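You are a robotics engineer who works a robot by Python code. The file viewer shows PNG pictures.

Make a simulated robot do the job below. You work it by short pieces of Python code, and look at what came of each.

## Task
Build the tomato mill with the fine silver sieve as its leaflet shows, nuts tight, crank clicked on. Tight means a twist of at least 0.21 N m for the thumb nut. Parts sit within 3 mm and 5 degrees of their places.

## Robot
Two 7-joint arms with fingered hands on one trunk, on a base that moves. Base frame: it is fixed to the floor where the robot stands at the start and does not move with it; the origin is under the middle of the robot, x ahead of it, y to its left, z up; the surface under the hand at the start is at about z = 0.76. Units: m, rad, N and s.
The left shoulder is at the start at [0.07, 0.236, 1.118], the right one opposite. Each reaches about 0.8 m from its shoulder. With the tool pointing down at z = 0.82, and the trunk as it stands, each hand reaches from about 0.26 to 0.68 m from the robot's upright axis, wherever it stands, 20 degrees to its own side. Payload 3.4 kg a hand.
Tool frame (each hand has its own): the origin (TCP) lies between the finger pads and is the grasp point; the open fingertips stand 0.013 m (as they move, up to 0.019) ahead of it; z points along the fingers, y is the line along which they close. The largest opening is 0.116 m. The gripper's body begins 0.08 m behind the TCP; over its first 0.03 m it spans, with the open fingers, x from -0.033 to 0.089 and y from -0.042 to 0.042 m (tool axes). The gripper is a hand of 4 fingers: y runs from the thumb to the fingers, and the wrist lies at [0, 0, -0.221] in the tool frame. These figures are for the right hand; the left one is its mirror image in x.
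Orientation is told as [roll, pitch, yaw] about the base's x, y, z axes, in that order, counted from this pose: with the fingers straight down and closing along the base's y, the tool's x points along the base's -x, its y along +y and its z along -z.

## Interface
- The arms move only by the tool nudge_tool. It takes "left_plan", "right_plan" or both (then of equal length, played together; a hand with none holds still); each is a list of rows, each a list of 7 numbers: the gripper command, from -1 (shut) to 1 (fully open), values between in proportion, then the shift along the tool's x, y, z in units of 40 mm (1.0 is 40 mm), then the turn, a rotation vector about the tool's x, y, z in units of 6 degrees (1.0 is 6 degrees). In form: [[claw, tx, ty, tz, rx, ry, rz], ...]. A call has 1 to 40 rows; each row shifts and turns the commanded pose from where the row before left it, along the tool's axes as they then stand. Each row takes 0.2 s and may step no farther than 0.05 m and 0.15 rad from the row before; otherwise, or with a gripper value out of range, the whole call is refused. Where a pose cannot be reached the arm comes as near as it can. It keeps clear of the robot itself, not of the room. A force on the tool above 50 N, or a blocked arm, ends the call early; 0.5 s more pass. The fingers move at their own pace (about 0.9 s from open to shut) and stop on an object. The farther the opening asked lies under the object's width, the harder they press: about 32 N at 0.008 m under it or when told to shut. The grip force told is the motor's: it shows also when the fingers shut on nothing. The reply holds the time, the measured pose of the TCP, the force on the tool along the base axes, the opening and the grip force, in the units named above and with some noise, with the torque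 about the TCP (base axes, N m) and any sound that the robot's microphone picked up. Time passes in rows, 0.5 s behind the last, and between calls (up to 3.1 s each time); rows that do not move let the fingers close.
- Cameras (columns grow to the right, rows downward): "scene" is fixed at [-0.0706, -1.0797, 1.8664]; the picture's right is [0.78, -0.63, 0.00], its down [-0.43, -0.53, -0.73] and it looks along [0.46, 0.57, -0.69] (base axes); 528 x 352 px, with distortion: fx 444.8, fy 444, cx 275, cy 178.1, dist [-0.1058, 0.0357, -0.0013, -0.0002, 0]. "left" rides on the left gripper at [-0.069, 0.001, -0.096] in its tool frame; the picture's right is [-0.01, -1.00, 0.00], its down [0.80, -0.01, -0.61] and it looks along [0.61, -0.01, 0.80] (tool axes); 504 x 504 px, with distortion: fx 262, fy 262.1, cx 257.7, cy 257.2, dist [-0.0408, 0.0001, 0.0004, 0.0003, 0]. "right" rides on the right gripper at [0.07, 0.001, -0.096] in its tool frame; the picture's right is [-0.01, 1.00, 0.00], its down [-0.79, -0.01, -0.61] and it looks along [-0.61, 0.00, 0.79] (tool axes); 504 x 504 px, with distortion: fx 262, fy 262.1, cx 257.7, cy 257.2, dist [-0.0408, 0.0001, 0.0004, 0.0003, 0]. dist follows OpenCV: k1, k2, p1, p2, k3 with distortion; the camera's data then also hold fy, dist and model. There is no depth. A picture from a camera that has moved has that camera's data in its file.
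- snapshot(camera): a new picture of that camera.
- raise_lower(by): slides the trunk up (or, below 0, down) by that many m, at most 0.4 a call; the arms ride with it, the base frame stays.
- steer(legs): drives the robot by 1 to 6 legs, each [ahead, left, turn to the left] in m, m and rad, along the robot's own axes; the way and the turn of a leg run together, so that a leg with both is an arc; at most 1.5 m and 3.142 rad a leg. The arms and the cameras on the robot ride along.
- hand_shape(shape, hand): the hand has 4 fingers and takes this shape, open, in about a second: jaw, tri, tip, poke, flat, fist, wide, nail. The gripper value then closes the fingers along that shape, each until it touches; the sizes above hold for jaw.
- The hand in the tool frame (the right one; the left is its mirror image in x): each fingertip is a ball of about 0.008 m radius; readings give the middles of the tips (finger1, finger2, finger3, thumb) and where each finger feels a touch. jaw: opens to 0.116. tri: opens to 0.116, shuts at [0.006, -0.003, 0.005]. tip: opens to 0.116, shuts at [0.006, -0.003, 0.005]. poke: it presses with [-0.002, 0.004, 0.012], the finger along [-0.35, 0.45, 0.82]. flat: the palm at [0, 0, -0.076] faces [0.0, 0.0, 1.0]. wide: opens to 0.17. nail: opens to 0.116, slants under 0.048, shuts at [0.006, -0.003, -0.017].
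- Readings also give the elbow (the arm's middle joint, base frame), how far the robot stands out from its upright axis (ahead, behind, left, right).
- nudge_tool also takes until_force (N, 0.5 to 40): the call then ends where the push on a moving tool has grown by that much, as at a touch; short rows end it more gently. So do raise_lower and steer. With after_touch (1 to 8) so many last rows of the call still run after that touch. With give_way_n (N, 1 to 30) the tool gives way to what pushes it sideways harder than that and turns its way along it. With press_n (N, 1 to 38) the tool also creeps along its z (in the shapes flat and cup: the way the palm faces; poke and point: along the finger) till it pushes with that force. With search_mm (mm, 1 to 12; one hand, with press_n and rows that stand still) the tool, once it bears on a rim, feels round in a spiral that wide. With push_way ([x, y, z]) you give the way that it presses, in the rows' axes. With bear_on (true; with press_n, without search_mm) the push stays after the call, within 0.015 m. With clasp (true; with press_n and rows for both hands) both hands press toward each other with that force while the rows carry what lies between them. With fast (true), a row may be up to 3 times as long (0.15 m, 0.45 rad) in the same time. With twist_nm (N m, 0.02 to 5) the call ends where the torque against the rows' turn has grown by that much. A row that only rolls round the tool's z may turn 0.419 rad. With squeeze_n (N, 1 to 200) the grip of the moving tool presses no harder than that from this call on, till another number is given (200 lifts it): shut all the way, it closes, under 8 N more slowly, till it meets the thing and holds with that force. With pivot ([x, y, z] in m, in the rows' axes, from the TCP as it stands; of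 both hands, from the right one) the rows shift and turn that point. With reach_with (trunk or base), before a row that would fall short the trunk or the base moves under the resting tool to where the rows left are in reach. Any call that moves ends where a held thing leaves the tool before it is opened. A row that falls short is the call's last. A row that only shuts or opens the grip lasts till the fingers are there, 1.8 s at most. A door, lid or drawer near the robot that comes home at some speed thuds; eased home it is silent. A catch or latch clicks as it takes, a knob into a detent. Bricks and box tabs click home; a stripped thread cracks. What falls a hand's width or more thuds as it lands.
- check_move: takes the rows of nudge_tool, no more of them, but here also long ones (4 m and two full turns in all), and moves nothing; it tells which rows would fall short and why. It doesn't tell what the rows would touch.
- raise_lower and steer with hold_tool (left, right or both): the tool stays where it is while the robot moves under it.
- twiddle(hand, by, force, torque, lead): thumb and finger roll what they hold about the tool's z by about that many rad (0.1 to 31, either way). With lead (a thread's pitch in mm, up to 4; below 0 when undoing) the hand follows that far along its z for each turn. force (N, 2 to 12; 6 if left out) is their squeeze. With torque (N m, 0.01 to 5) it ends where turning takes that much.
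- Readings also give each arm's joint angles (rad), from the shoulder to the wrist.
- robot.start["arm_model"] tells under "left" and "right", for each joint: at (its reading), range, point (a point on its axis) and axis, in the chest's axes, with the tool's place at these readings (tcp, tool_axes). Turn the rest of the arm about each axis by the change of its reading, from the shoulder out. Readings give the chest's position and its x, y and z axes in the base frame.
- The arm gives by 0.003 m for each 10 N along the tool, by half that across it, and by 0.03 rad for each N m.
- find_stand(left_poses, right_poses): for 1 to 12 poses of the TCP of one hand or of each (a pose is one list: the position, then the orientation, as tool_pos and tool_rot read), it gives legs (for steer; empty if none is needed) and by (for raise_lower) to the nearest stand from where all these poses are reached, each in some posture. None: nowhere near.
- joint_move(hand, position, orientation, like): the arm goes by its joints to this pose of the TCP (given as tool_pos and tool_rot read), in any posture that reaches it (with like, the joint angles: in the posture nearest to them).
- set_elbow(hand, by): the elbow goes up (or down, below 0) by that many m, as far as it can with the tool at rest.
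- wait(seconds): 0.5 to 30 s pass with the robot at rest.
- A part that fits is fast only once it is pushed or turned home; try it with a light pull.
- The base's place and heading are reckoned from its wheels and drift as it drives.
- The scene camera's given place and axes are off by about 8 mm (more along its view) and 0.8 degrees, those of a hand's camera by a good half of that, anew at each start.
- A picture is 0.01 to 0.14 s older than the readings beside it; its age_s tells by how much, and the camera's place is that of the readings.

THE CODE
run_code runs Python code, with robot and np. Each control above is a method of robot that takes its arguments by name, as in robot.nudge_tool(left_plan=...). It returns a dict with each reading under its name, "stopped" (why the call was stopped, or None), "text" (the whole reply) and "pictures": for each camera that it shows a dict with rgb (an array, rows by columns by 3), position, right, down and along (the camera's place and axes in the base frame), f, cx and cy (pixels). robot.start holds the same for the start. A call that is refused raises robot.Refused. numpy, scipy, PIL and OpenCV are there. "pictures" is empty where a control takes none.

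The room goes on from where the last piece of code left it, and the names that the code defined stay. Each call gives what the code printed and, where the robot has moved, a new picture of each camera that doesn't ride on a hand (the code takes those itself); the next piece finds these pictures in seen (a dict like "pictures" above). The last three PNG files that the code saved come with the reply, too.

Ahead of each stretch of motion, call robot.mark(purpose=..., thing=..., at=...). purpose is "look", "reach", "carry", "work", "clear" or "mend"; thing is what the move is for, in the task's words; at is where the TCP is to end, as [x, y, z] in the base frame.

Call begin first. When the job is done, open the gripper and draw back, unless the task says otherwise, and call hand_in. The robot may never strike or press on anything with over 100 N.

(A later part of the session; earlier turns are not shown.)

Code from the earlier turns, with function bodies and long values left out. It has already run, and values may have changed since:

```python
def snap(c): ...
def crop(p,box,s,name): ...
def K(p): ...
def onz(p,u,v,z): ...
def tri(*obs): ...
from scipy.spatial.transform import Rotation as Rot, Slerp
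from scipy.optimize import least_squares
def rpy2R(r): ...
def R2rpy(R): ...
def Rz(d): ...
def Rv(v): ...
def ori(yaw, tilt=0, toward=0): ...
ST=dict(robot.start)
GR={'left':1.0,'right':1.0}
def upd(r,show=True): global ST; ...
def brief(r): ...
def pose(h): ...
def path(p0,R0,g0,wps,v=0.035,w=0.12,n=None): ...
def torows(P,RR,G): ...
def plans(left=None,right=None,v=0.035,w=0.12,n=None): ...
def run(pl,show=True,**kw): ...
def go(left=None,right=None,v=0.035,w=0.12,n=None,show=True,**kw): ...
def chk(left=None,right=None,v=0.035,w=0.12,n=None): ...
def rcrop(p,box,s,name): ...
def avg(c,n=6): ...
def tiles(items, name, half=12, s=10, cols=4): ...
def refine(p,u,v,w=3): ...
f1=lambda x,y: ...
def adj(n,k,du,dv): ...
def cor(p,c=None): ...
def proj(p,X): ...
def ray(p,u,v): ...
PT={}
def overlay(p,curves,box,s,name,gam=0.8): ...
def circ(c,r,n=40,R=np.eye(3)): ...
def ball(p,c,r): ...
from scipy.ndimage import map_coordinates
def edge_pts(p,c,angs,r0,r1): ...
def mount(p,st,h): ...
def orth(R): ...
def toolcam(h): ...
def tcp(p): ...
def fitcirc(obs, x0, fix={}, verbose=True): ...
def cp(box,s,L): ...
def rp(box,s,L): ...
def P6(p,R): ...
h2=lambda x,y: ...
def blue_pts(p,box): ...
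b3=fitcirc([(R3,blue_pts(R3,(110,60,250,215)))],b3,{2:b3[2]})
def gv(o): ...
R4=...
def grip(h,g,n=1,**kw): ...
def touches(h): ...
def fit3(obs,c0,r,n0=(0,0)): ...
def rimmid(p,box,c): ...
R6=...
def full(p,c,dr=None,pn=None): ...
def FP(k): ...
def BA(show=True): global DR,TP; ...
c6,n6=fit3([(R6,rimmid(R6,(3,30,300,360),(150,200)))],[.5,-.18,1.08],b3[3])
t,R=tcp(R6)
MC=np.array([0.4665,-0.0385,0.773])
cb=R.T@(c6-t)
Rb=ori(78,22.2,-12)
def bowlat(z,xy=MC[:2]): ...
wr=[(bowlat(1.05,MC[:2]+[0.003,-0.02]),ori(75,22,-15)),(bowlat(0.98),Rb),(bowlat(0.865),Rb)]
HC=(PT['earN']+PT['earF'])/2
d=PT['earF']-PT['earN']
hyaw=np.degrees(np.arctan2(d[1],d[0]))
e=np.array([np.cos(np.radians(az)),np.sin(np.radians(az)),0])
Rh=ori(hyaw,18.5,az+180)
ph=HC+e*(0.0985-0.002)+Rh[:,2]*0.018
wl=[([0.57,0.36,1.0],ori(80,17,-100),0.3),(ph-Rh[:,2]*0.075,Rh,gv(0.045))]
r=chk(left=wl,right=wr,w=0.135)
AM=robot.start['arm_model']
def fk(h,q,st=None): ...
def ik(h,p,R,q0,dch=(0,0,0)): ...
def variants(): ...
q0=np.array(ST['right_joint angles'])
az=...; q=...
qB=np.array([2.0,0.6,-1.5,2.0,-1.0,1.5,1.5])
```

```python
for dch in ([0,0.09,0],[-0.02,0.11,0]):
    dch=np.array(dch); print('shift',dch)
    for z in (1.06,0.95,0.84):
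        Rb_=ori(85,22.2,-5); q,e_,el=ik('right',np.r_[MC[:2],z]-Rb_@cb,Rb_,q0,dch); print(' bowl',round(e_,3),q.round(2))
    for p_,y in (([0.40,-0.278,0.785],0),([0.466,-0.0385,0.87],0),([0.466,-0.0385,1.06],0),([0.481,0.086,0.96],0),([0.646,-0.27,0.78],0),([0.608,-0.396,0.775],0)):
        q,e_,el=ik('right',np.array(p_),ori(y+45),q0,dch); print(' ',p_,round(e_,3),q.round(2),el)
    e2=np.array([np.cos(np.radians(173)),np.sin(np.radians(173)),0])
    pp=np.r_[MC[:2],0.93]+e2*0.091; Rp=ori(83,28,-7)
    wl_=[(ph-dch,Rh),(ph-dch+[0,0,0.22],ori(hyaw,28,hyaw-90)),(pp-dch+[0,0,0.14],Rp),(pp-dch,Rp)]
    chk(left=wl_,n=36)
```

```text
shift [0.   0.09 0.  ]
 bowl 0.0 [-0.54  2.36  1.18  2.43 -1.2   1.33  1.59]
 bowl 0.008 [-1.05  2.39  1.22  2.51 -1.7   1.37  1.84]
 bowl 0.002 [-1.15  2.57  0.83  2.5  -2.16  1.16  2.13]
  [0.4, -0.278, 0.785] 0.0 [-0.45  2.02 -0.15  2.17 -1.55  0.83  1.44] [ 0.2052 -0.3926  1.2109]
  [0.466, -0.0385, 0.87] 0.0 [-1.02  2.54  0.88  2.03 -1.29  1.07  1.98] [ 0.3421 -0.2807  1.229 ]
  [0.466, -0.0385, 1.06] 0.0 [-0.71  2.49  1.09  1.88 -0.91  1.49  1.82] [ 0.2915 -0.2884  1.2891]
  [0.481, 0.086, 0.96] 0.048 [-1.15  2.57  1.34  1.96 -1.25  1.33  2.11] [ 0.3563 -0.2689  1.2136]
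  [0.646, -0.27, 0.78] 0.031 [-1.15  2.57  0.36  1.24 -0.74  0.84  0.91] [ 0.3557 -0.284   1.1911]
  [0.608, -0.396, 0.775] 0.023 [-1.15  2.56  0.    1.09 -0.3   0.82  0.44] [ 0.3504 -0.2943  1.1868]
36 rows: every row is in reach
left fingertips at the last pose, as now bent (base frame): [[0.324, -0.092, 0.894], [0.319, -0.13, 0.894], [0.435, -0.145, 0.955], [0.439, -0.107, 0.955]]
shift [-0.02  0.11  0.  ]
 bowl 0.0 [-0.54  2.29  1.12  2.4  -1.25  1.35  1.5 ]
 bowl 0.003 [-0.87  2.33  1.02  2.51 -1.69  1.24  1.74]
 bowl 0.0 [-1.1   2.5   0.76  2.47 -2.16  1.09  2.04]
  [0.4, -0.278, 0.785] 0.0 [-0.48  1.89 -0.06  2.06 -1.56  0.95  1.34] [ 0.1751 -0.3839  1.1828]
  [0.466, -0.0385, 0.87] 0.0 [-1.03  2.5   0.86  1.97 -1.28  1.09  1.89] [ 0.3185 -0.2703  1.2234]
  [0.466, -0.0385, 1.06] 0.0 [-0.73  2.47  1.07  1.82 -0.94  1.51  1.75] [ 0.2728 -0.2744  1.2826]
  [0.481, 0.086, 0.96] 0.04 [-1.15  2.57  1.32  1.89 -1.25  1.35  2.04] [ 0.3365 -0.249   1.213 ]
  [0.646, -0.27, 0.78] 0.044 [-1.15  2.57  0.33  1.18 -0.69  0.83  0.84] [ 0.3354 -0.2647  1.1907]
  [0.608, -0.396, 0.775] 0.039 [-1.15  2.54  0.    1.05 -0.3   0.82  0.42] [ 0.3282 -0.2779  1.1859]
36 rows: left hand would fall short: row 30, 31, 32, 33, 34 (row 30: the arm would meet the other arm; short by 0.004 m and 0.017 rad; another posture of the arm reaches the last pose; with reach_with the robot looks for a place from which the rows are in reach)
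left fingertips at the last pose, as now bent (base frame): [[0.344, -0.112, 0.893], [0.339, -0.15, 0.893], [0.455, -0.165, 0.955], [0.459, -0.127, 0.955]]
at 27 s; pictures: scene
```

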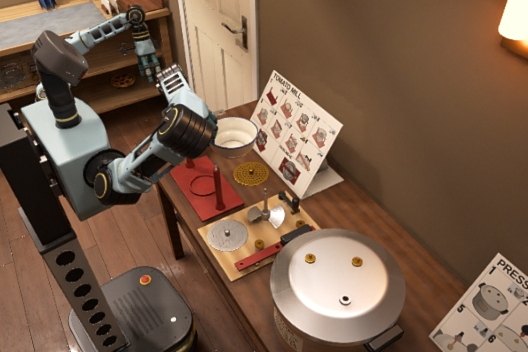

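```python
import copy
def ikm(h,p,R,q0,dch,m=0.06):
    old=AM[h]['range']; AM[h]['range']=[[a+m,b-m] for a,b in old]
    try: return ik(h,p,R,q0,np.array(dch))
    finally: AM[h]['range']=old
for dch in ([-0.02,0.09,0],[-0.035,0.09,0],[-0.035,0.12,0],[-0.05,0.1,0]):
    for az in (165,175,185):
        Rb_=ori(az-90,22.2,az+180)
        print(dch,az,[round(float(ikm('right',np.r_[MC[:2],z]-Rb_@cb,Rb_,q0,dch)[1]),3) for z in (1.04,0.95,0.89,0.84)])
dch=np.array([-0.035,0.10,0]); Rb=ori(85,22.2,-5)
chk(right=[(bowlat(1.05)-dch,Rb),(bowlat(0.95)-dch,Rb),(bowlat(0.84)-dch,Rb)],n=29)
chk(left=[(ph-dch-Rh[:,2]*0.08,Rh),(ph-dch,Rh)],n=36)
```

```text
[-0.02, 0.09, 0] 165 [0.0, 0.0, 0.01, 0.027]
[-0.02, 0.09, 0] 175 [0.0, 0.007, 0.006, 0.012]
[-0.02, 0.09, 0] 185 [0.0, 0.015, 0.014, 0.005]
[-0.035, 0.09, 0] 165 [0.0, 0.0, 0.01, 0.027]
[-0.035, 0.09, 0] 175 [0.0, 0.0, 0.0, 0.012]
[-0.035, 0.09, 0] 185 [0.0, 0.006, 0.005, 0.0]
[-0.035, 0.12, 0] 165 [0.0, 0.0, 0.0, 0.009]
[-0.035, 0.12, 0] 175 [0.0, 0.007, 0.006, 0.0]
[-0.035, 0.12, 0] 185 [0.0, 0.013, 0.012, 0.002]
[-0.05, 0.1, 0] 165 [0.0, 0.0, 0.004, 0.022]
[-0.05, 0.1, 0] 175 [0.0, 0.0, 0.0, 0.007]
[-0.05, 0.1, 0] 185 [0.0, 0.0, 0.0, 0.0]
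29 rows: every row is in reach
right fingertips at the last pose, as now bent (base frame): [[0.428, -0.151, 0.816], [0.431, -0.113, 0.816], [0.443, -0.114, 0.82], [0.439, -0.152, 0.82]]
36 rows: every row is in reach
left fingertips at the last pose, as now bent (base frame): [[0.666, 0.279, 0.807], [0.629, 0.285, 0.808], [0.609, 0.161, 0.849], [0.646, 0.155, 0.849]]
at 27 s; pictures: scene
```

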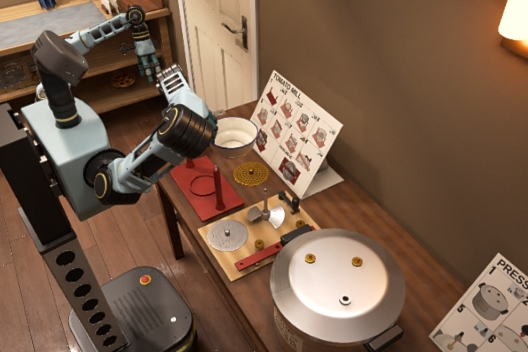

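```python
robot.mark(purpose='carry',thing='bowl',at=[0.4125,-0.048,1.06])
upd(robot.steer(legs=[[-0.035,0.10,0.0]])); print(ST['robot x, y, heading'])
R7=avg('right');L7=avg('left')
def known(): return [[PT[k]] for k in PT]+[circ(MC+[0,0,.005],.0495),circ(MC+[0,0,.005],.0565)]
overlay(R7,known(),(200,0,504,304),3.5,'a.png');overlay(L7,known(),(0,60,330,390),3.2,'b.png')
```

```text
t 28.7 stopped: None
  left pos [0.4746 0.447  1.0302] rpy [ 15.    0.1 170.2] F [0.0, -1.3, -0.7] T [0.0, -0.02, 0.0] open 0.116 gf 0.1
  right pos [ 0.4143 -0.0509  1.0584] rpy [-21.    0.1  60.2] F [0.7, 0.1, -2.3] T [0.07, 0.09, -0.01] open 0.0 gf 32.1
[0.0257, 0.0986, 0.008]
at 29 s; pictures: scene, a.png, b.png
```

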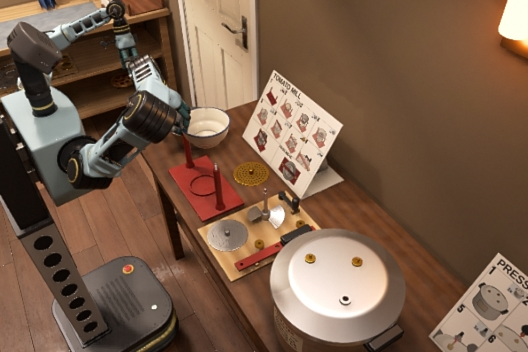

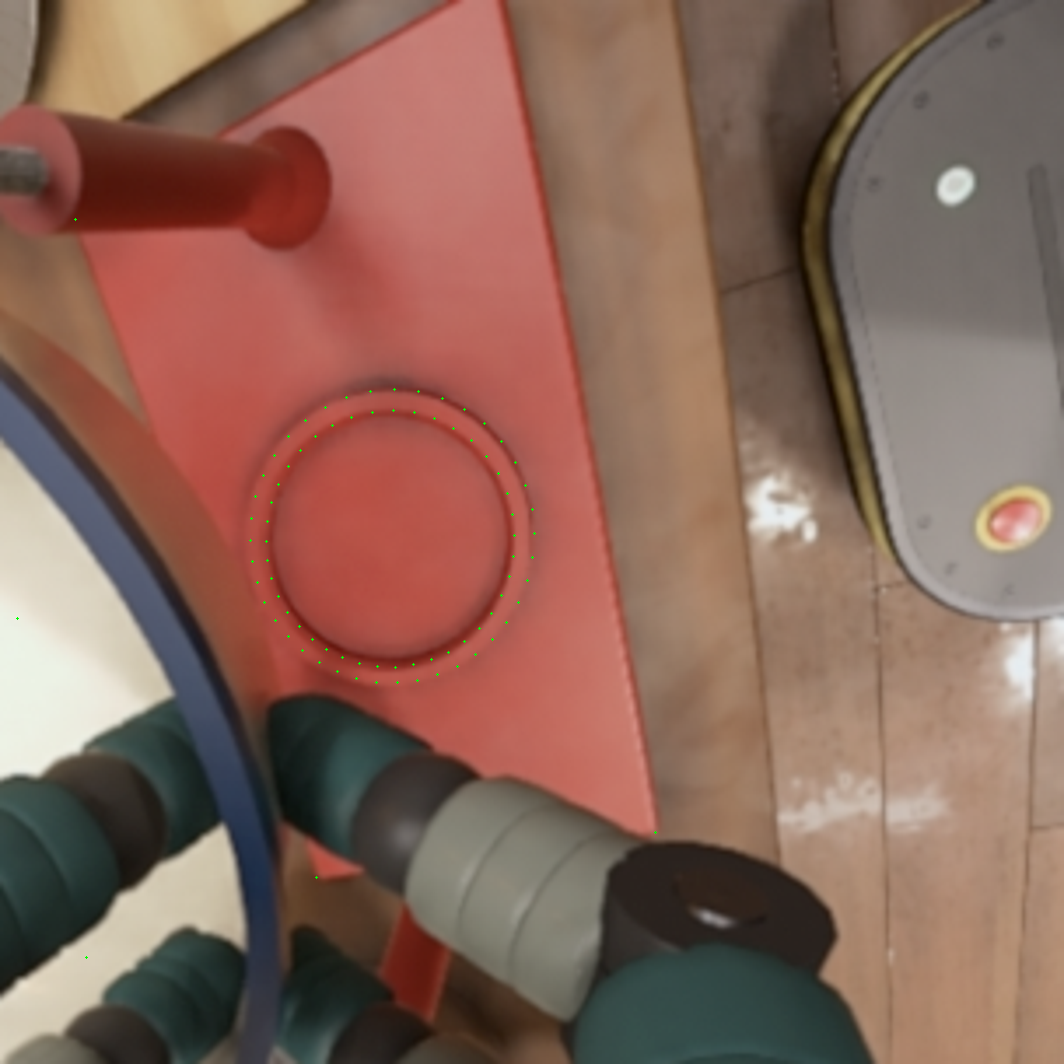

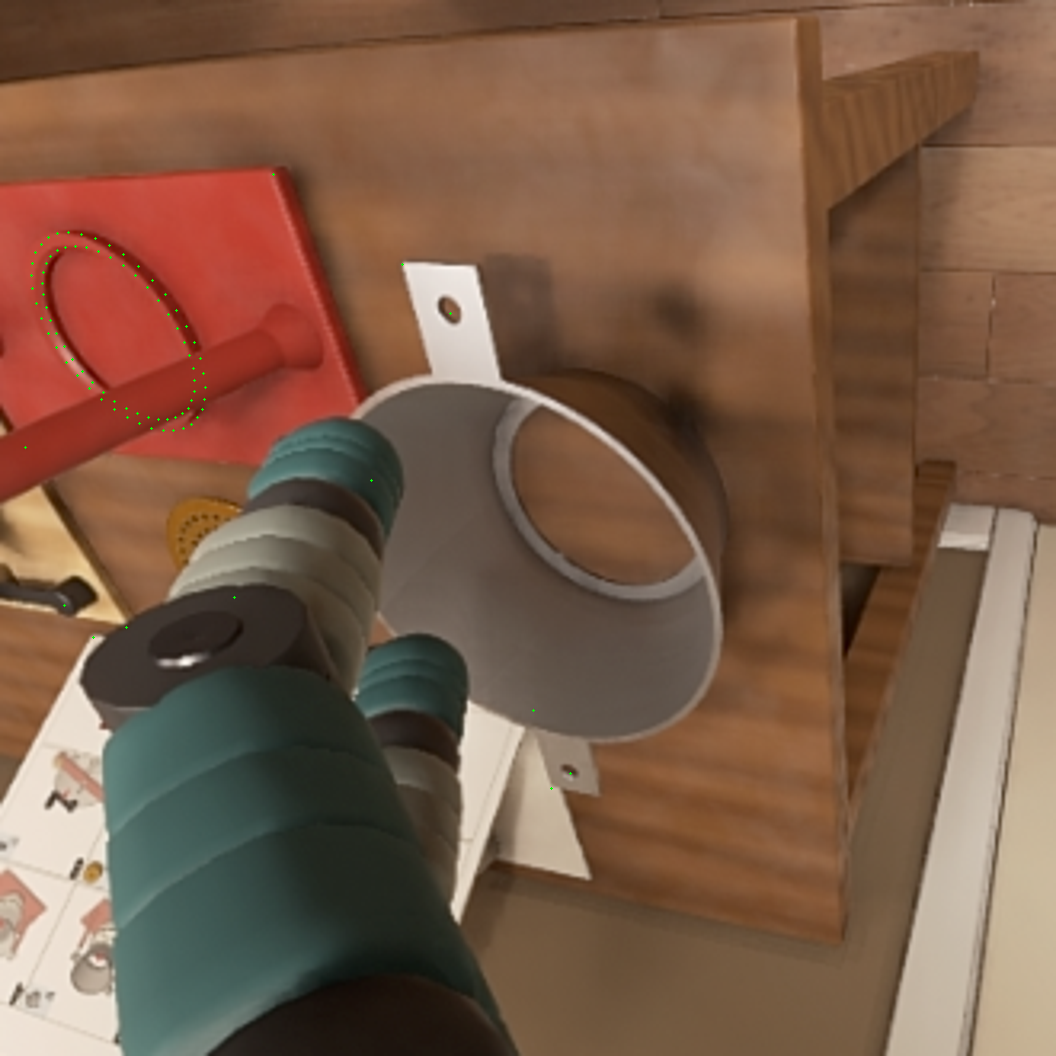

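```python
MC=np.array([0.4671,-0.0386,0.773])
c7,n7=fit3([(R7,rimmid(R7,(3,30,300,360),(150,200)))],[.47,-.08,1.08],b3[3]); t,R=tcp(R7); cb=R.T@(c7-t); nb=R.T@n7; print(cb,nb)
tl=np.degrees(np.arctan2(-nb[1],-nb[2])); Rb=ori(87,tl,-3)
def bowlat(z): return np.r_[MC[:2],z]-Rb@cb
wr=[(bowlat(1.0),Rb),(bowlat(0.862),Rb)]
wl=[([0.56,0.40,0.99],ori(80,17,-100),0.3),(ph-Rh[:,2]*0.075,Rh,gv(0.045))]
r=chk(left=wl,right=wr,w=0.135)
if 'every row' in r['text']:
    robot.mark(purpose='carry',thing='bowl',at=bowlat(0.862).tolist())
    go(left=wl,right=wr,w=0.135); print(ST['right_elbow'],ST['left_elbow'])
    R8=avg('right');L8=avg('left')
    overlay(R8,known(),(0,0,504,504),2,'a.png');overlay(L8,known()+[circ(HC,0.0996)],(0,0,504,504),2,'b.png')
    c8,n8=fit3([(R8,rimmid(R8,(3,30,300,360),(150,200)))],[.466,-.04,.865],b3[3]); print(tcp(R8)[0]-pose('right')[0])
```

```text
c [ 0.4732 -0.0856  1.0754] n [ 0.0115 -0.0162  0.9998] tilt 1.1 rms 0.16
[ 0.0016 -0.0691  0.0103] [ 0.0057 -0.3789 -0.9254]
29 rows: every row is in reach
left fingertips at the last pose, as now bent (base frame): [[0.633, 0.403, 0.88], [0.595, 0.409, 0.88], [0.575, 0.285, 0.922], [0.612, 0.279, 0.922]]
right fingertips at the last pose, as now bent (base frame): [[0.394, -0.051, 0.841], [0.395, -0.013, 0.84], [0.407, -0.014, 0.845], [0.405, -0.052, 0.845]]
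t 35.3 stopped: None
  left pos [0.6046 0.3452 0.9053] rpy [-18.4   0.   -9.5] F [-0.3, 0.0, -0.7] T [0.03, 0.0, -0.02] open 0.0454 gf 0.1
  right pos [ 0.3983 -0.0318  0.8473] rpy [-22.2  -0.3  86.7] F [-0.7, 0.3, -2.0] T [0.01, 0.11, -0.05] open 0.0 gf 32.2
  > left joints allow a turn about the tool's z of: [1.571, -4.363]
  > right joints allow a turn about the tool's z of: [1.047, -4.887]
[0.3063, -0.2791, 1.2287] [0.3191, 0.4905, 1.099]
c [ 0.468  -0.0375  0.8627] n [ 0.0196 -0.0125  0.9997] tilt 1.3 rms 0.11
[ 0.0017 -0.0001  0.0001]
at 35 s; pictures: scene, a.png, b.png
```

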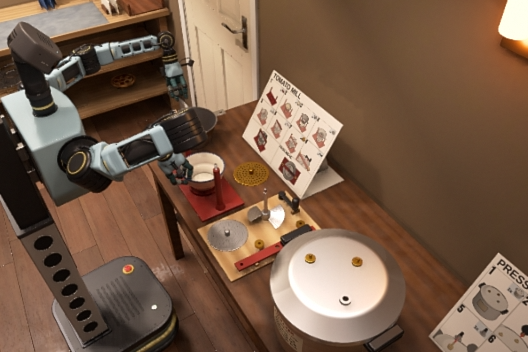

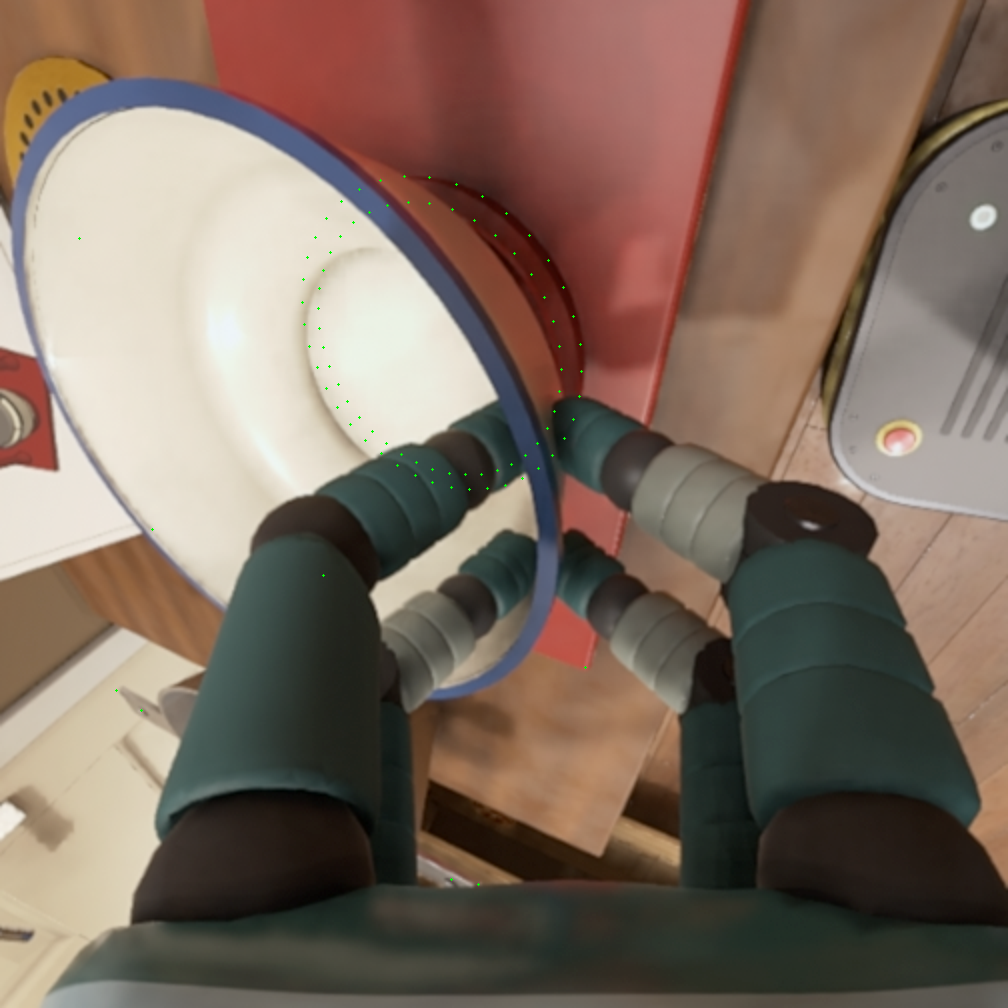

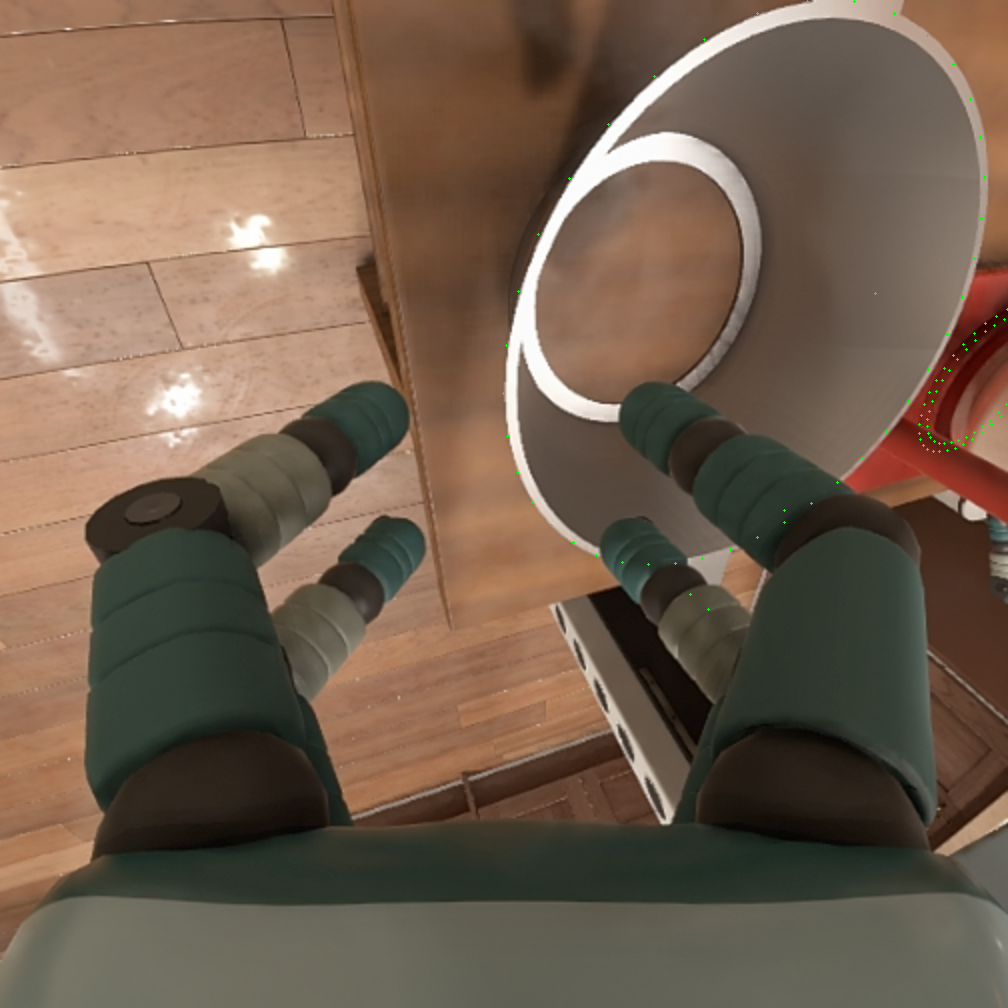

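```python
def rel(h,dps,g=None,dR=None):
    # rows from base-frame steps
    p,R=pose(h); g=GR[h] if g is None else g
    return {h+'_plan':[[g]+[float(x) for x in R.T@np.array(d,float)/0.04]+[0,0,0] for d in dps]}
robot.mark(purpose='carry',thing='bowl',at=[0.398,-0.034,0.826])
run(rel('right',[[0,-0.001,-0.004],[0,-0.001,-0.004]]+[[0,0,-0.003]]*7),until_force=4)
R9=avg('right'); c9,n9=fit3([(R9,rimmid(R9,(3,30,300,360),(150,200)))],[.466,-.04,.845],b3[3])
overlay(R9,known(),(120,40,380,360),3,'a.png')
```

```text
t 37.3 stopped: stopped in row 8 (right hand): the force on the tool changed by as much as was asked; the commanded pose now lies on the row's line, as far along as the tool got
  left pos [0.6046 0.3452 0.9051] rpy [-18.4   0.1  -9.5] F [0.4, -0.4, -0.7] T [-0.01, 0.0, 0.0] open 0.0456 gf 0.0
  right pos [ 0.4    -0.0341  0.8286] rpy [-22.5   0.1  86.8] F [0.6, 0.3, 0.1] T [0.01, 0.05, 0.02] open 0.0 gf 32.1
  > right joints allow a turn about the tool's z of: [1.047, -4.887]
  > stopped in row 8 (right hand): the force on the tool changed by as much as was asked; the commanded pose now lies on the row's line, as far along as the tool got
c [ 0.4675 -0.0399  0.8477] n [-0.0057 -0.0028  1.    ] tilt 0.4 rms 0.11
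at 37 s; pictures: scene, a.png
```

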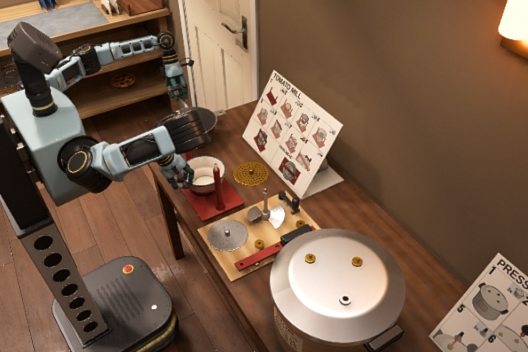

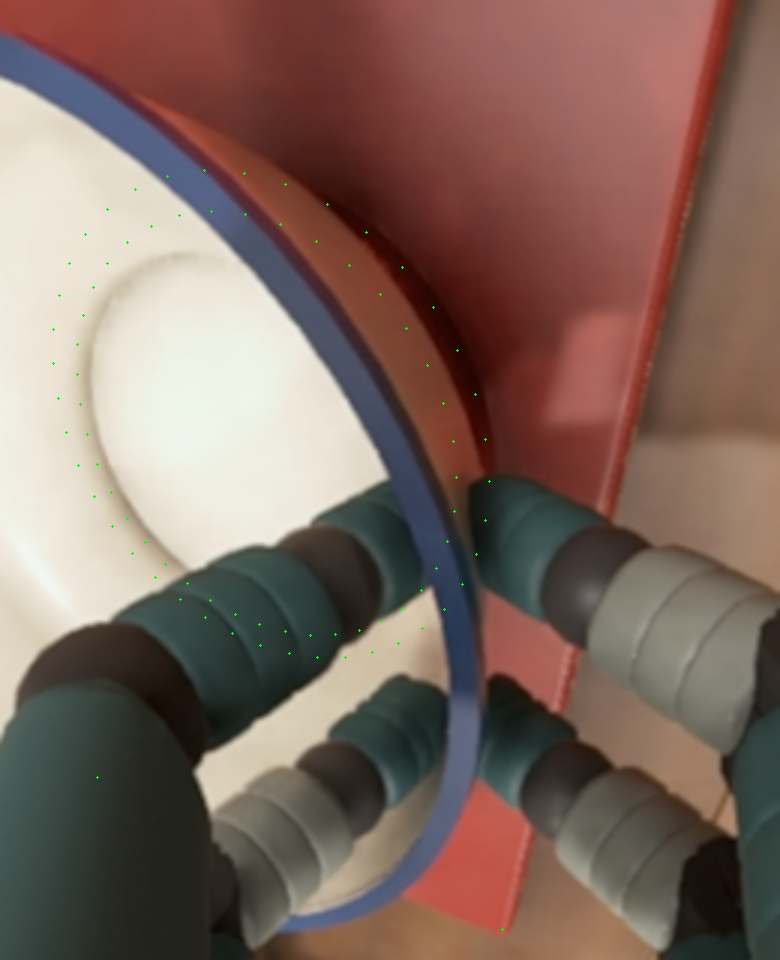

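```python
fit3([(R4,rimmid(R4,(3,30,300,360),(150,200)))],b3[:3],b3[3]); print(tcp(R4)[0],tcp(R9)[0])
S9=avg('scene'); crop(S9,(165,135,250,225),10,'a.png')
L9=avg('left'); crop(L9,(430,120,504,260),7,'b.png')
crop(R6,(360,50,450,130),8,'c.png')
```

```text
c [ 0.758  -0.6191  0.8316] n [-0.0053  0.0012  1.    ] tilt 0.3 rms 0.16
[ 0.7241 -0.5616  0.8166] [ 0.3997 -0.0346  0.8308]
at 37 s; pictures: a.png, b.png, c.png
```

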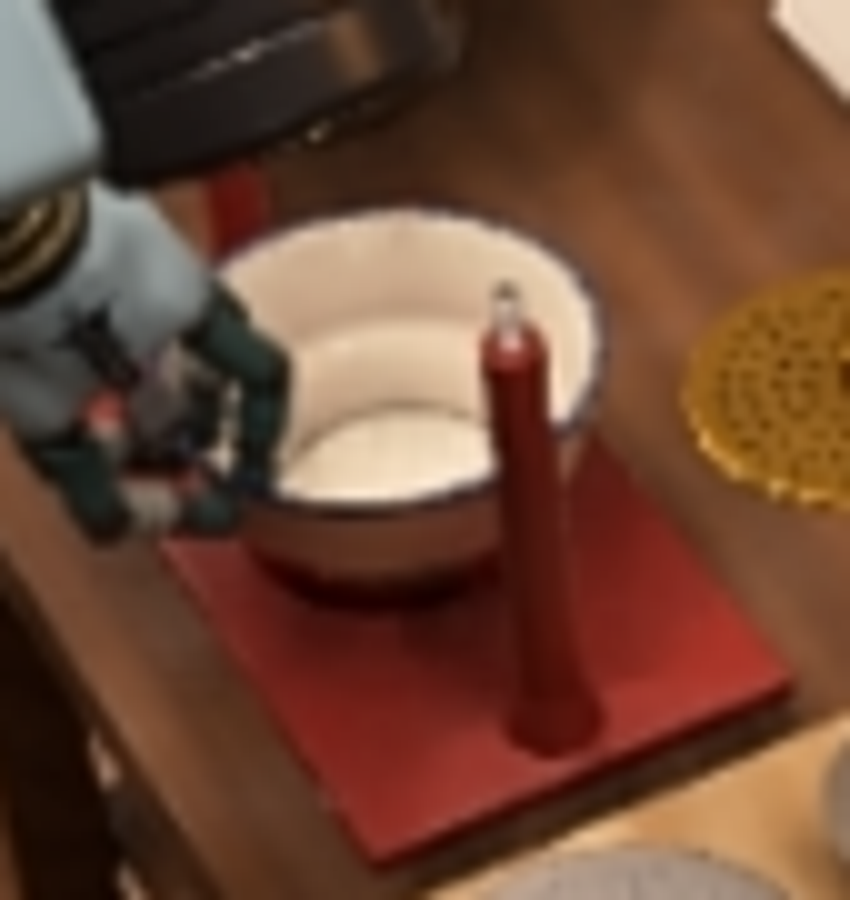

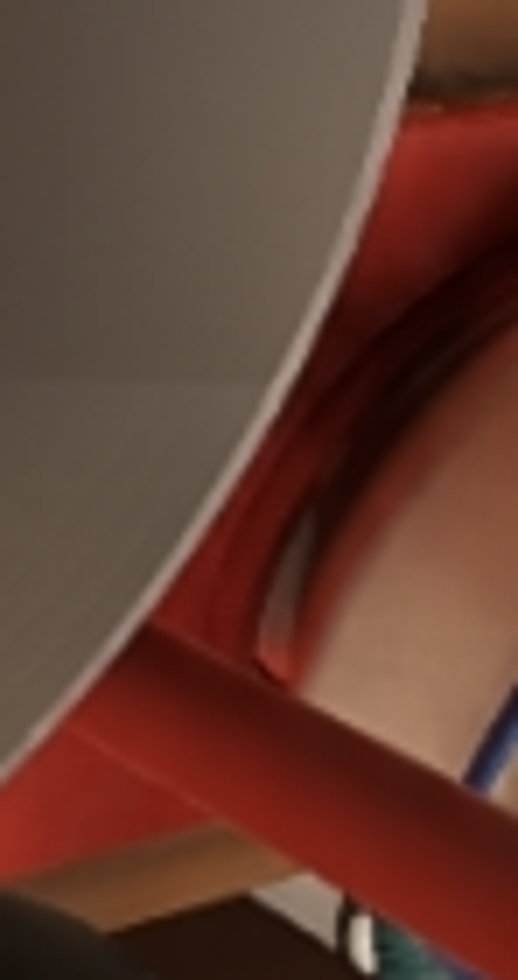

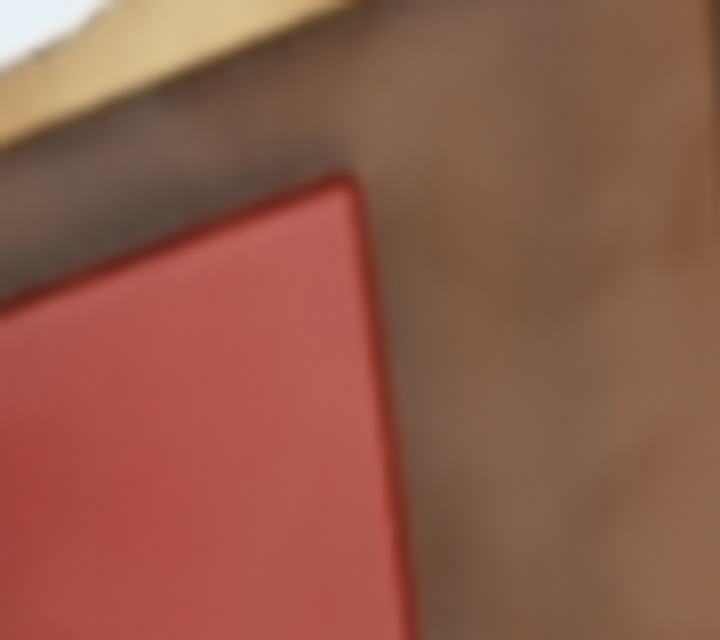

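```python
p,R=pose('right')
tgt=np.array([0.385,-0.10,1.04])
robot.mark(purpose='clear',thing='bowl',at=tgt.tolist())
grip('right',gv(0.04),show=False)
R10=avg('right'); c10,n10=fit3([(R10,rimmid(R10,(3,30,300,360),(150,200)))],[.466,-.04,.845],b3[3])
wr=[(p-R[:,2]*0.05+[0,0,0.01],R),([0.385,-0.05,0.98],ori(80,12,-10)),(tgt,ori(70,5,-10))]
r=chk(right=wr)
if 'every row' in r['text'] and abs(n10[2])>0.999:
    go(right=wr); print(ST['right_joint angles'])
    R11=avg('right'); overlay(R11,known()+[circ(c10,b3[3])],(0,0,504,504),2,'a.png')
```

```text
c [ 0.4681 -0.0408  0.8467] n [-0.0035 -0.0036  1.    ] tilt 0.3 rms 0.15
10 rows: right hand would fall short: row 3 (row 3: joint 4 at its end (1 is at the shoulder); short by 0.011 m and 0.0 rad; another posture of the arm reaches the last pose; with reach_with the robot looks for a place from which the rows are in reach)
right fingertips at the last pose, as now bent (base frame): [[0.354, -0.11, 1.034], [0.367, -0.074, 1.034], [0.419, -0.093, 1.039], [0.406, -0.129, 1.038]]
at 39 s; pictures: scene
```

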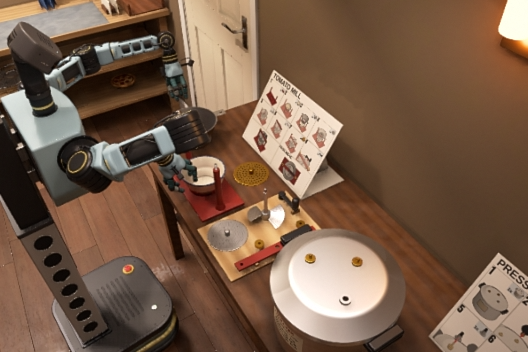

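```python
tgt=np.array([0.40,-0.24,1.07])
wr=[(p-R[:,2]*0.03+[0,0,0.008],ori(87,19,-3)),([0.395,-0.045,0.97],ori(84,8,-5)),([0.395,-0.12,1.06],ori(80,2,0)),(tgt,ori(76,0,0))]
r=chk(right=wr)
if 'every row' in r['text']:
    robot.mark(purpose='clear',thing='bowl',at=tgt.tolist())
    go(right=wr); print(ST['right_joint angles'],ST['right_elbow'])
    R11=avg('right'); overlay(R11,known()+[circ(c10,b3[3])],(0,0,504,504),2,'a.png')
    qA=np.array(ST['right_joint angles']); pT=np.array([0.41,-0.29,1.03]); RT=ori(76,12,76)
    for seed in ([2.0,1.0,-1.6,2.0,-1.2,1.5,1.5],[1.6,1.3,-1.3,2.0,-1.2,1.5,1.5]):
        qB,e_,el=ik('right',pT,RT,np.array(seed)); print(qB,e_,el)
        for s_ in np.linspace(0,1,7):
            a,b,pts=fk('right',qA+(qB-qA)*s_); print('  ',a.round(3),b[:,2].round(2),pts[3].round(2))
```

```text
15 rows: every row is in reach
right fingertips at the last pose, as now bent (base frame): [[0.37, -0.253, 1.066], [0.379, -0.216, 1.065], [0.433, -0.23, 1.066], [0.424, -0.267, 1.065]]
t 42.2 stopped: None
  left pos [0.6037 0.3449 0.9053] rpy [-18.4   0.1  -9.5] F [-0.7, -0.9, -0.8] T [-0.02, 0.03, -0.01] open 0.0456 gf 0.0
  right pos [ 0.4021 -0.2411  1.071 ] rpy [ 0.2 -0.1 76.2] F [-0.5, 0.1, -0.2] T [0.03, 0.0, 0.01] open 0.04 gf 0.0
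  > right joints allow a turn about the tool's z of: [2.094, -3.84]
[-0.482, 1.836, 0.942, 1.986, -1.157, 1.862, 0.901] [0.1568, -0.3966, 1.1937]
[ 2.0003  1.5576 -1.6008  1.8996 -1.2528  1.8188  0.6707] 9.946579146967462e-07 [ 0.1268 -0.4105  1.1318]
   [ 0.399 -0.239  1.072] [-0.  0. -1.] [ 0.16 -0.4   1.19]
   [ 0.391 -0.276  1.072] [ 0.02  0.02 -1.  ] [ 0.13 -0.4   1.19]
   [ 0.384 -0.3    1.064] [ 0.04  0.07 -1.  ] [ 0.11 -0.41  1.18]
   [ 0.384 -0.309  1.052] [ 0.05  0.13 -0.99] [ 0.1  -0.41  1.16]
   [ 0.389 -0.307  1.04 ] [ 0.06  0.18 -0.98] [ 0.1  -0.41  1.14]
   [ 0.399 -0.298  1.032] [ 0.05  0.21 -0.98] [ 0.11 -0.41  1.13]
   [ 0.41 -0.29  1.03] [ 0.05  0.2  -0.98] [ 0.13 -0.41  1.13]
[ 1.6514  1.5569 -1.249   1.8996 -1.2559  1.8229  0.6721] 8.755501469842567e-07 [ 0.1273 -0.4105  1.1307]
   [ 0.399 -0.239  1.072] [-0.  0. -1.] [ 0.16 -0.4   1.19]
   [ 0.393 -0.272  1.071] [ 0.02  0.02 -1.  ] [ 0.13 -0.4   1.19]
   [ 0.387 -0.295  1.065] [ 0.03  0.06 -1.  ] [ 0.11 -0.41  1.18]
   [ 0.386 -0.305  1.054] [ 0.05  0.11 -0.99] [ 0.1  -0.41  1.16]
   [ 0.391 -0.306  1.043] [ 0.05  0.17 -0.98] [ 0.11 -0.41  1.14]
   [ 0.399 -0.299  1.034] [ 0.05  0.2  -0.98] [ 0.11 -0.41  1.13]
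   [ 0.41 -0.29  1.03] [ 0.05  0.2  -0.98] [ 0.13 -0.41  1.13]
at 42 s; pictures: scene, a.png
```

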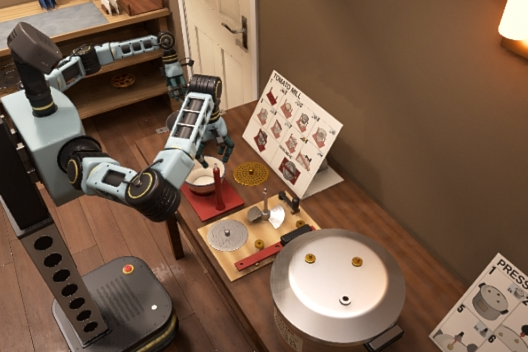

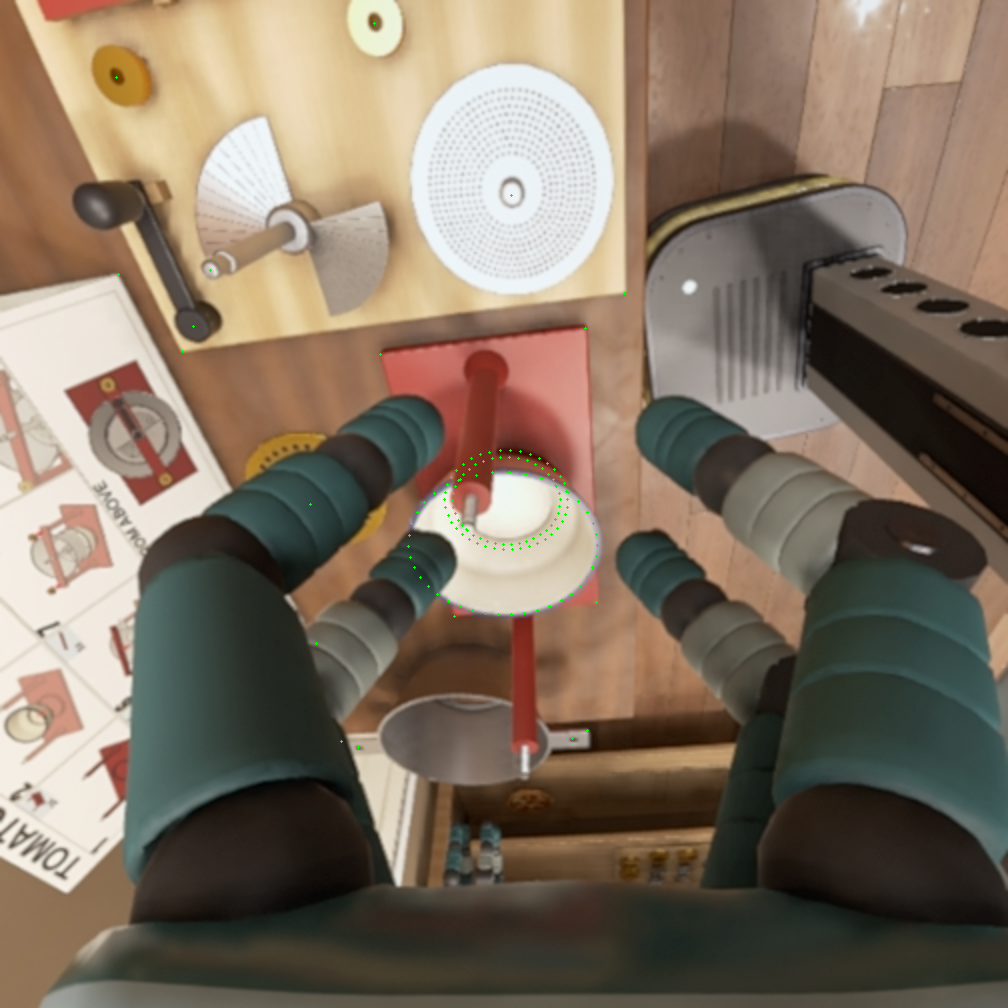

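```python
pT=np.array([0.405,-0.295,1.02]); RT=ori(76,6,76)
qB,e_,el=ik('right',pT,RT,np.array([2.1,1.35,-1.7,1.95,-1.25,1.8,0.7])); print(qB,e_,el)
robot.mark(purpose='reach',thing='silver sieve',at=pT.tolist())
upd(robot.joint_move(hand='right',position=pT.tolist(),orientation=R2rpy(RT).tolist(),like=qB.tolist())); print(ST['right_joint angles'])
R12=avg('right'); L12=avg('left')
def edge_along(p,C,nrm_pts,half=4,sign=0):
    # refine projected curve points to the strongest colour edge along the image normal
    q=cor(p); A=proj(q,C); B=proj(q,nrm_pts); im=p['rgb'].astype(float); out=[]
    for a,b in zip(A,B):
        n=(b-a)/np.linalg.norm(b-a); s=np.arange(-half,half+.01,.1); U=a[0]+s*n[0]; V=a[1]+s*n[1]
        if min(U.min(),V.min())<1 or max(U.max(),V.max())>502: continue
        pr=np.stack([map_coordinates(im[...,k],[V,U],order=1) for k in range(3)],1)
        from scipy.ndimage import gaussian_filter1d
        g=gaussian_filter1d(pr,6,axis=0,order=1); m=np.linalg.norm(g,axis=1) if sign==0 else sign*g.sum(1)
        i=np.argmax(m)
        if 0<i<len(s)-1: out.append((U[i],V[i]))
    return out
def arc(c,r,a0,a1,n=24,R=np.eye(3)):
    a=np.radians(np.linspace(a0,a1,n)); return np.array(c)+np.stack([r*np.cos(a),r*np.sin(a),0*a],1)@R.T
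E=edge_along(L12,arc(HC,.0965,-80,125,40),arc(HC,.099,-80,125,40),6,+1)
hin=fitcirc([(L12,E)],[*HC,.097],{2:HC[2]})
overlay(L12,[circ(hin[:3],hin[3],80)],(230,0,504,300),3.5,'a.png')
overlay(R12,known(),(0,0,504,504),2,'b.png')
print(tcp(L12)[0]-pose('left')[0])
```

```text
[ 2.091   1.5467 -1.7118  1.9464 -1.3279  1.85    0.7004] 1.9940138855206765e-07 [ 0.1295 -0.4101  1.1331]
t 47.2 stopped: None
  left pos [0.6036 0.3447 0.9053] rpy [-18.4   0.1  -9.5] F [0.4, -0.4, 0.7] T [0.02, 0.0, -0.01] open 0.0456 gf 0.2
  right pos [ 0.4045 -0.2948  1.0195] rpy [ 0.  -5.9 76. ] F [-0.4, 0.7, -0.2] T [-0.03, -0.03, 0.0] open 0.04 gf 0.1
[1.105, 1.548, -0.71, 1.963, -1.34, 1.869, 0.716]
[0.586  0.2312 0.8506 0.0967] rms mm 0.55
[0.0006 0.0004 0.0001]
at 47 s; pictures: scene, a.png, b.png
```

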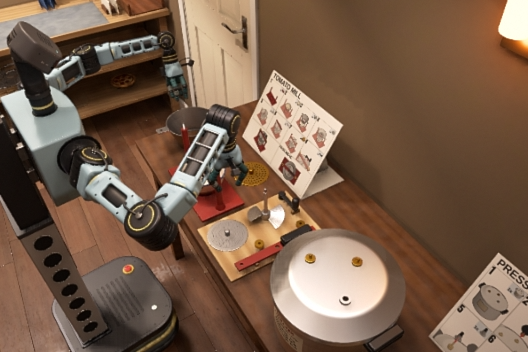

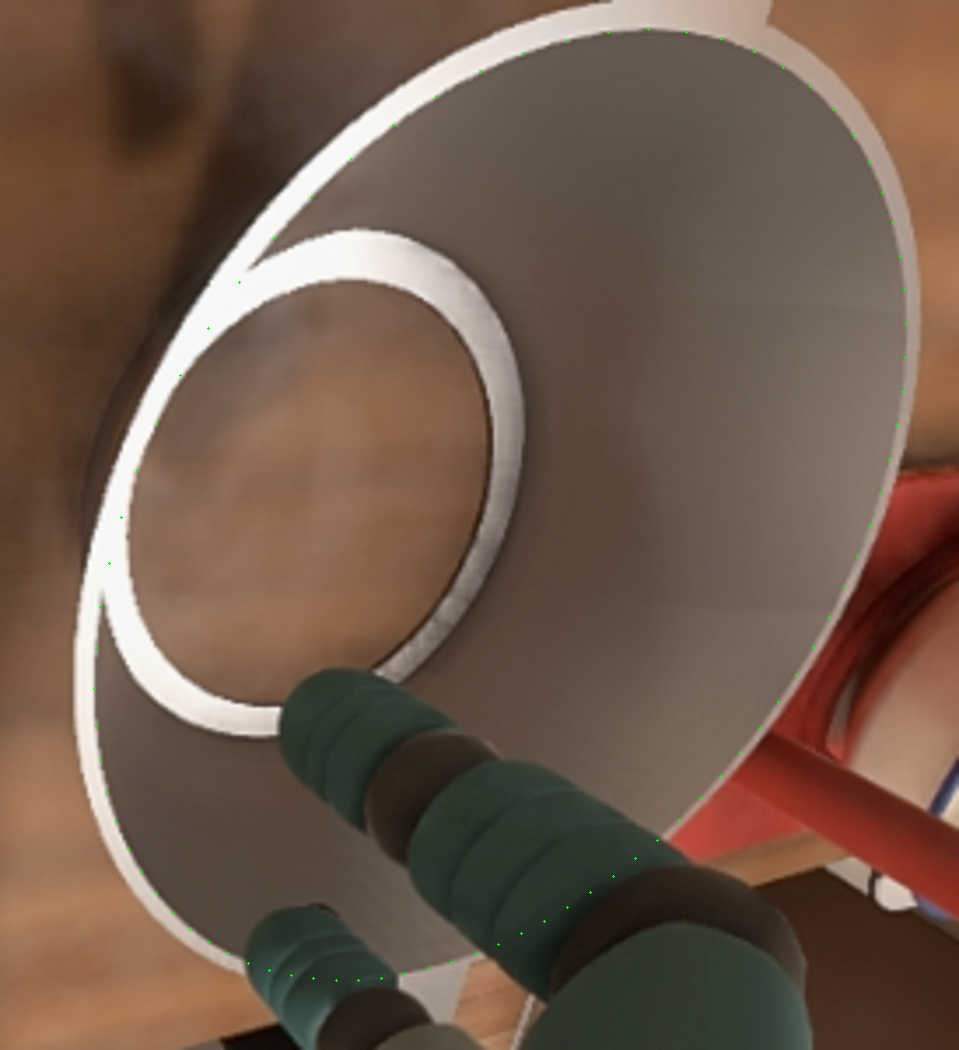

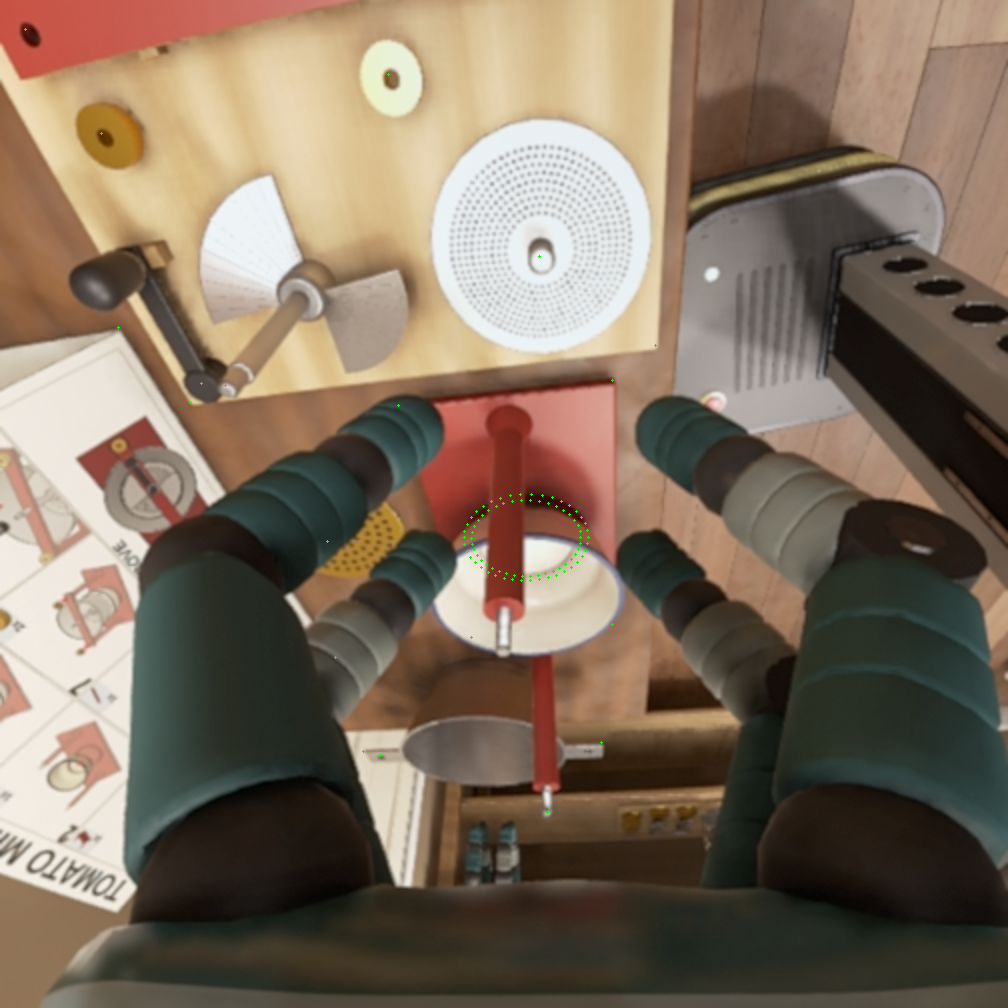

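```python
HC2=np.array(hin[:3]); az=hyaw+90; e=np.array([np.cos(np.radians(az)),np.sin(np.radians(az)),0])
ph=HC2+e*(0.0982-0.002)+Rh[:,2]*0.019-(tcp(L12)[0]-pose('left')[0])
robot.mark(purpose='reach',thing='hopper',at=ph.tolist())
go(left=[(ph,Rh)],v=0.025,show=False)
L13=avg('left')
grip('left',-1,n=1); print(touches('left'))
p,R=pose('left')
robot.mark(purpose='carry',thing='hopper',at=(p+[0,0,0.06]).tolist())
go(left=[(p+[0,0,0.06],ori(hyaw,24,az+180))],v=0.015); print(touches('left'))
L14=avg('left');R14=avg('right')
crop(L14,(0,0,504,504),2,'a.png');crop(R14,(160,300,330,430),6,'b.png');crop(avg('scene'),(140,60,260,180),8,'c.png')
```

```text
t 52.4 stopped: None
  left pos [0.6011 0.3202 0.8303] rpy [-18.4   0.1  -9.6] F [-0.2, 0.3, 1.4] T [0.0, -0.06, -0.06] open 0.0096 gf 31.7
  right pos [ 0.4046 -0.2949  1.0196] rpy [ 0.  -5.9 76. ] F [0.1, 0.2, 0.4] T [-0.01, 0.01, 0.01] open 0.04 gf 0.1
  > left joints allow a turn about the tool's z of: [1.571, -4.363]
['left_fingertips: [[-0.0187, 0.0076, 0.0009], [0.0191, 0.0069, 0.0009], [0.019, -0.0054, -0.001], [-0.0175, -0.0037, 0.0016]]', 'left_touch: [[-0.0179, 0.0031, 0.0005], [0.0183, 0.0026, 0.0013], [0.0186, -0.0009, -0.0008], [-0.0184, 0.0014, 0.0019]]']
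t 54.3 stopped: None
  left pos [0.6005 0.321  0.8937] rpy [-23.9   0.1  -9.1] F [0.3, -0.4, -4.0] T [0.2, -0.02, 0.01] open 0.0096 gf 32.0
  right pos [ 0.4048 -0.2947  1.0196] rpy [ 0.  -5.9 76. ] F [0.0, 0.0, -0.5] T [-0.02, -0.03, -0.02] open 0.04 gf 0.1
  > left joints allow a turn about the tool's z of: [1.571, -4.363]
['left_fingertips: [[-0.0192, 0.0072, -0.0001], [0.0186, 0.0064, 0.0008], [0.019, -0.0063, 0.0011], [-0.0184, -0.0048, 0.0023]]', 'left_touch: [[-0.018, 0.0034, 0.0008], [0.0171, 0.0021, 0.002], [0.0189, -0.0027, -0.0002], [-0.0188, -0.0005, 0.001]]']
at 54 s; pictures: scene, a.png, b.png, c.png
```

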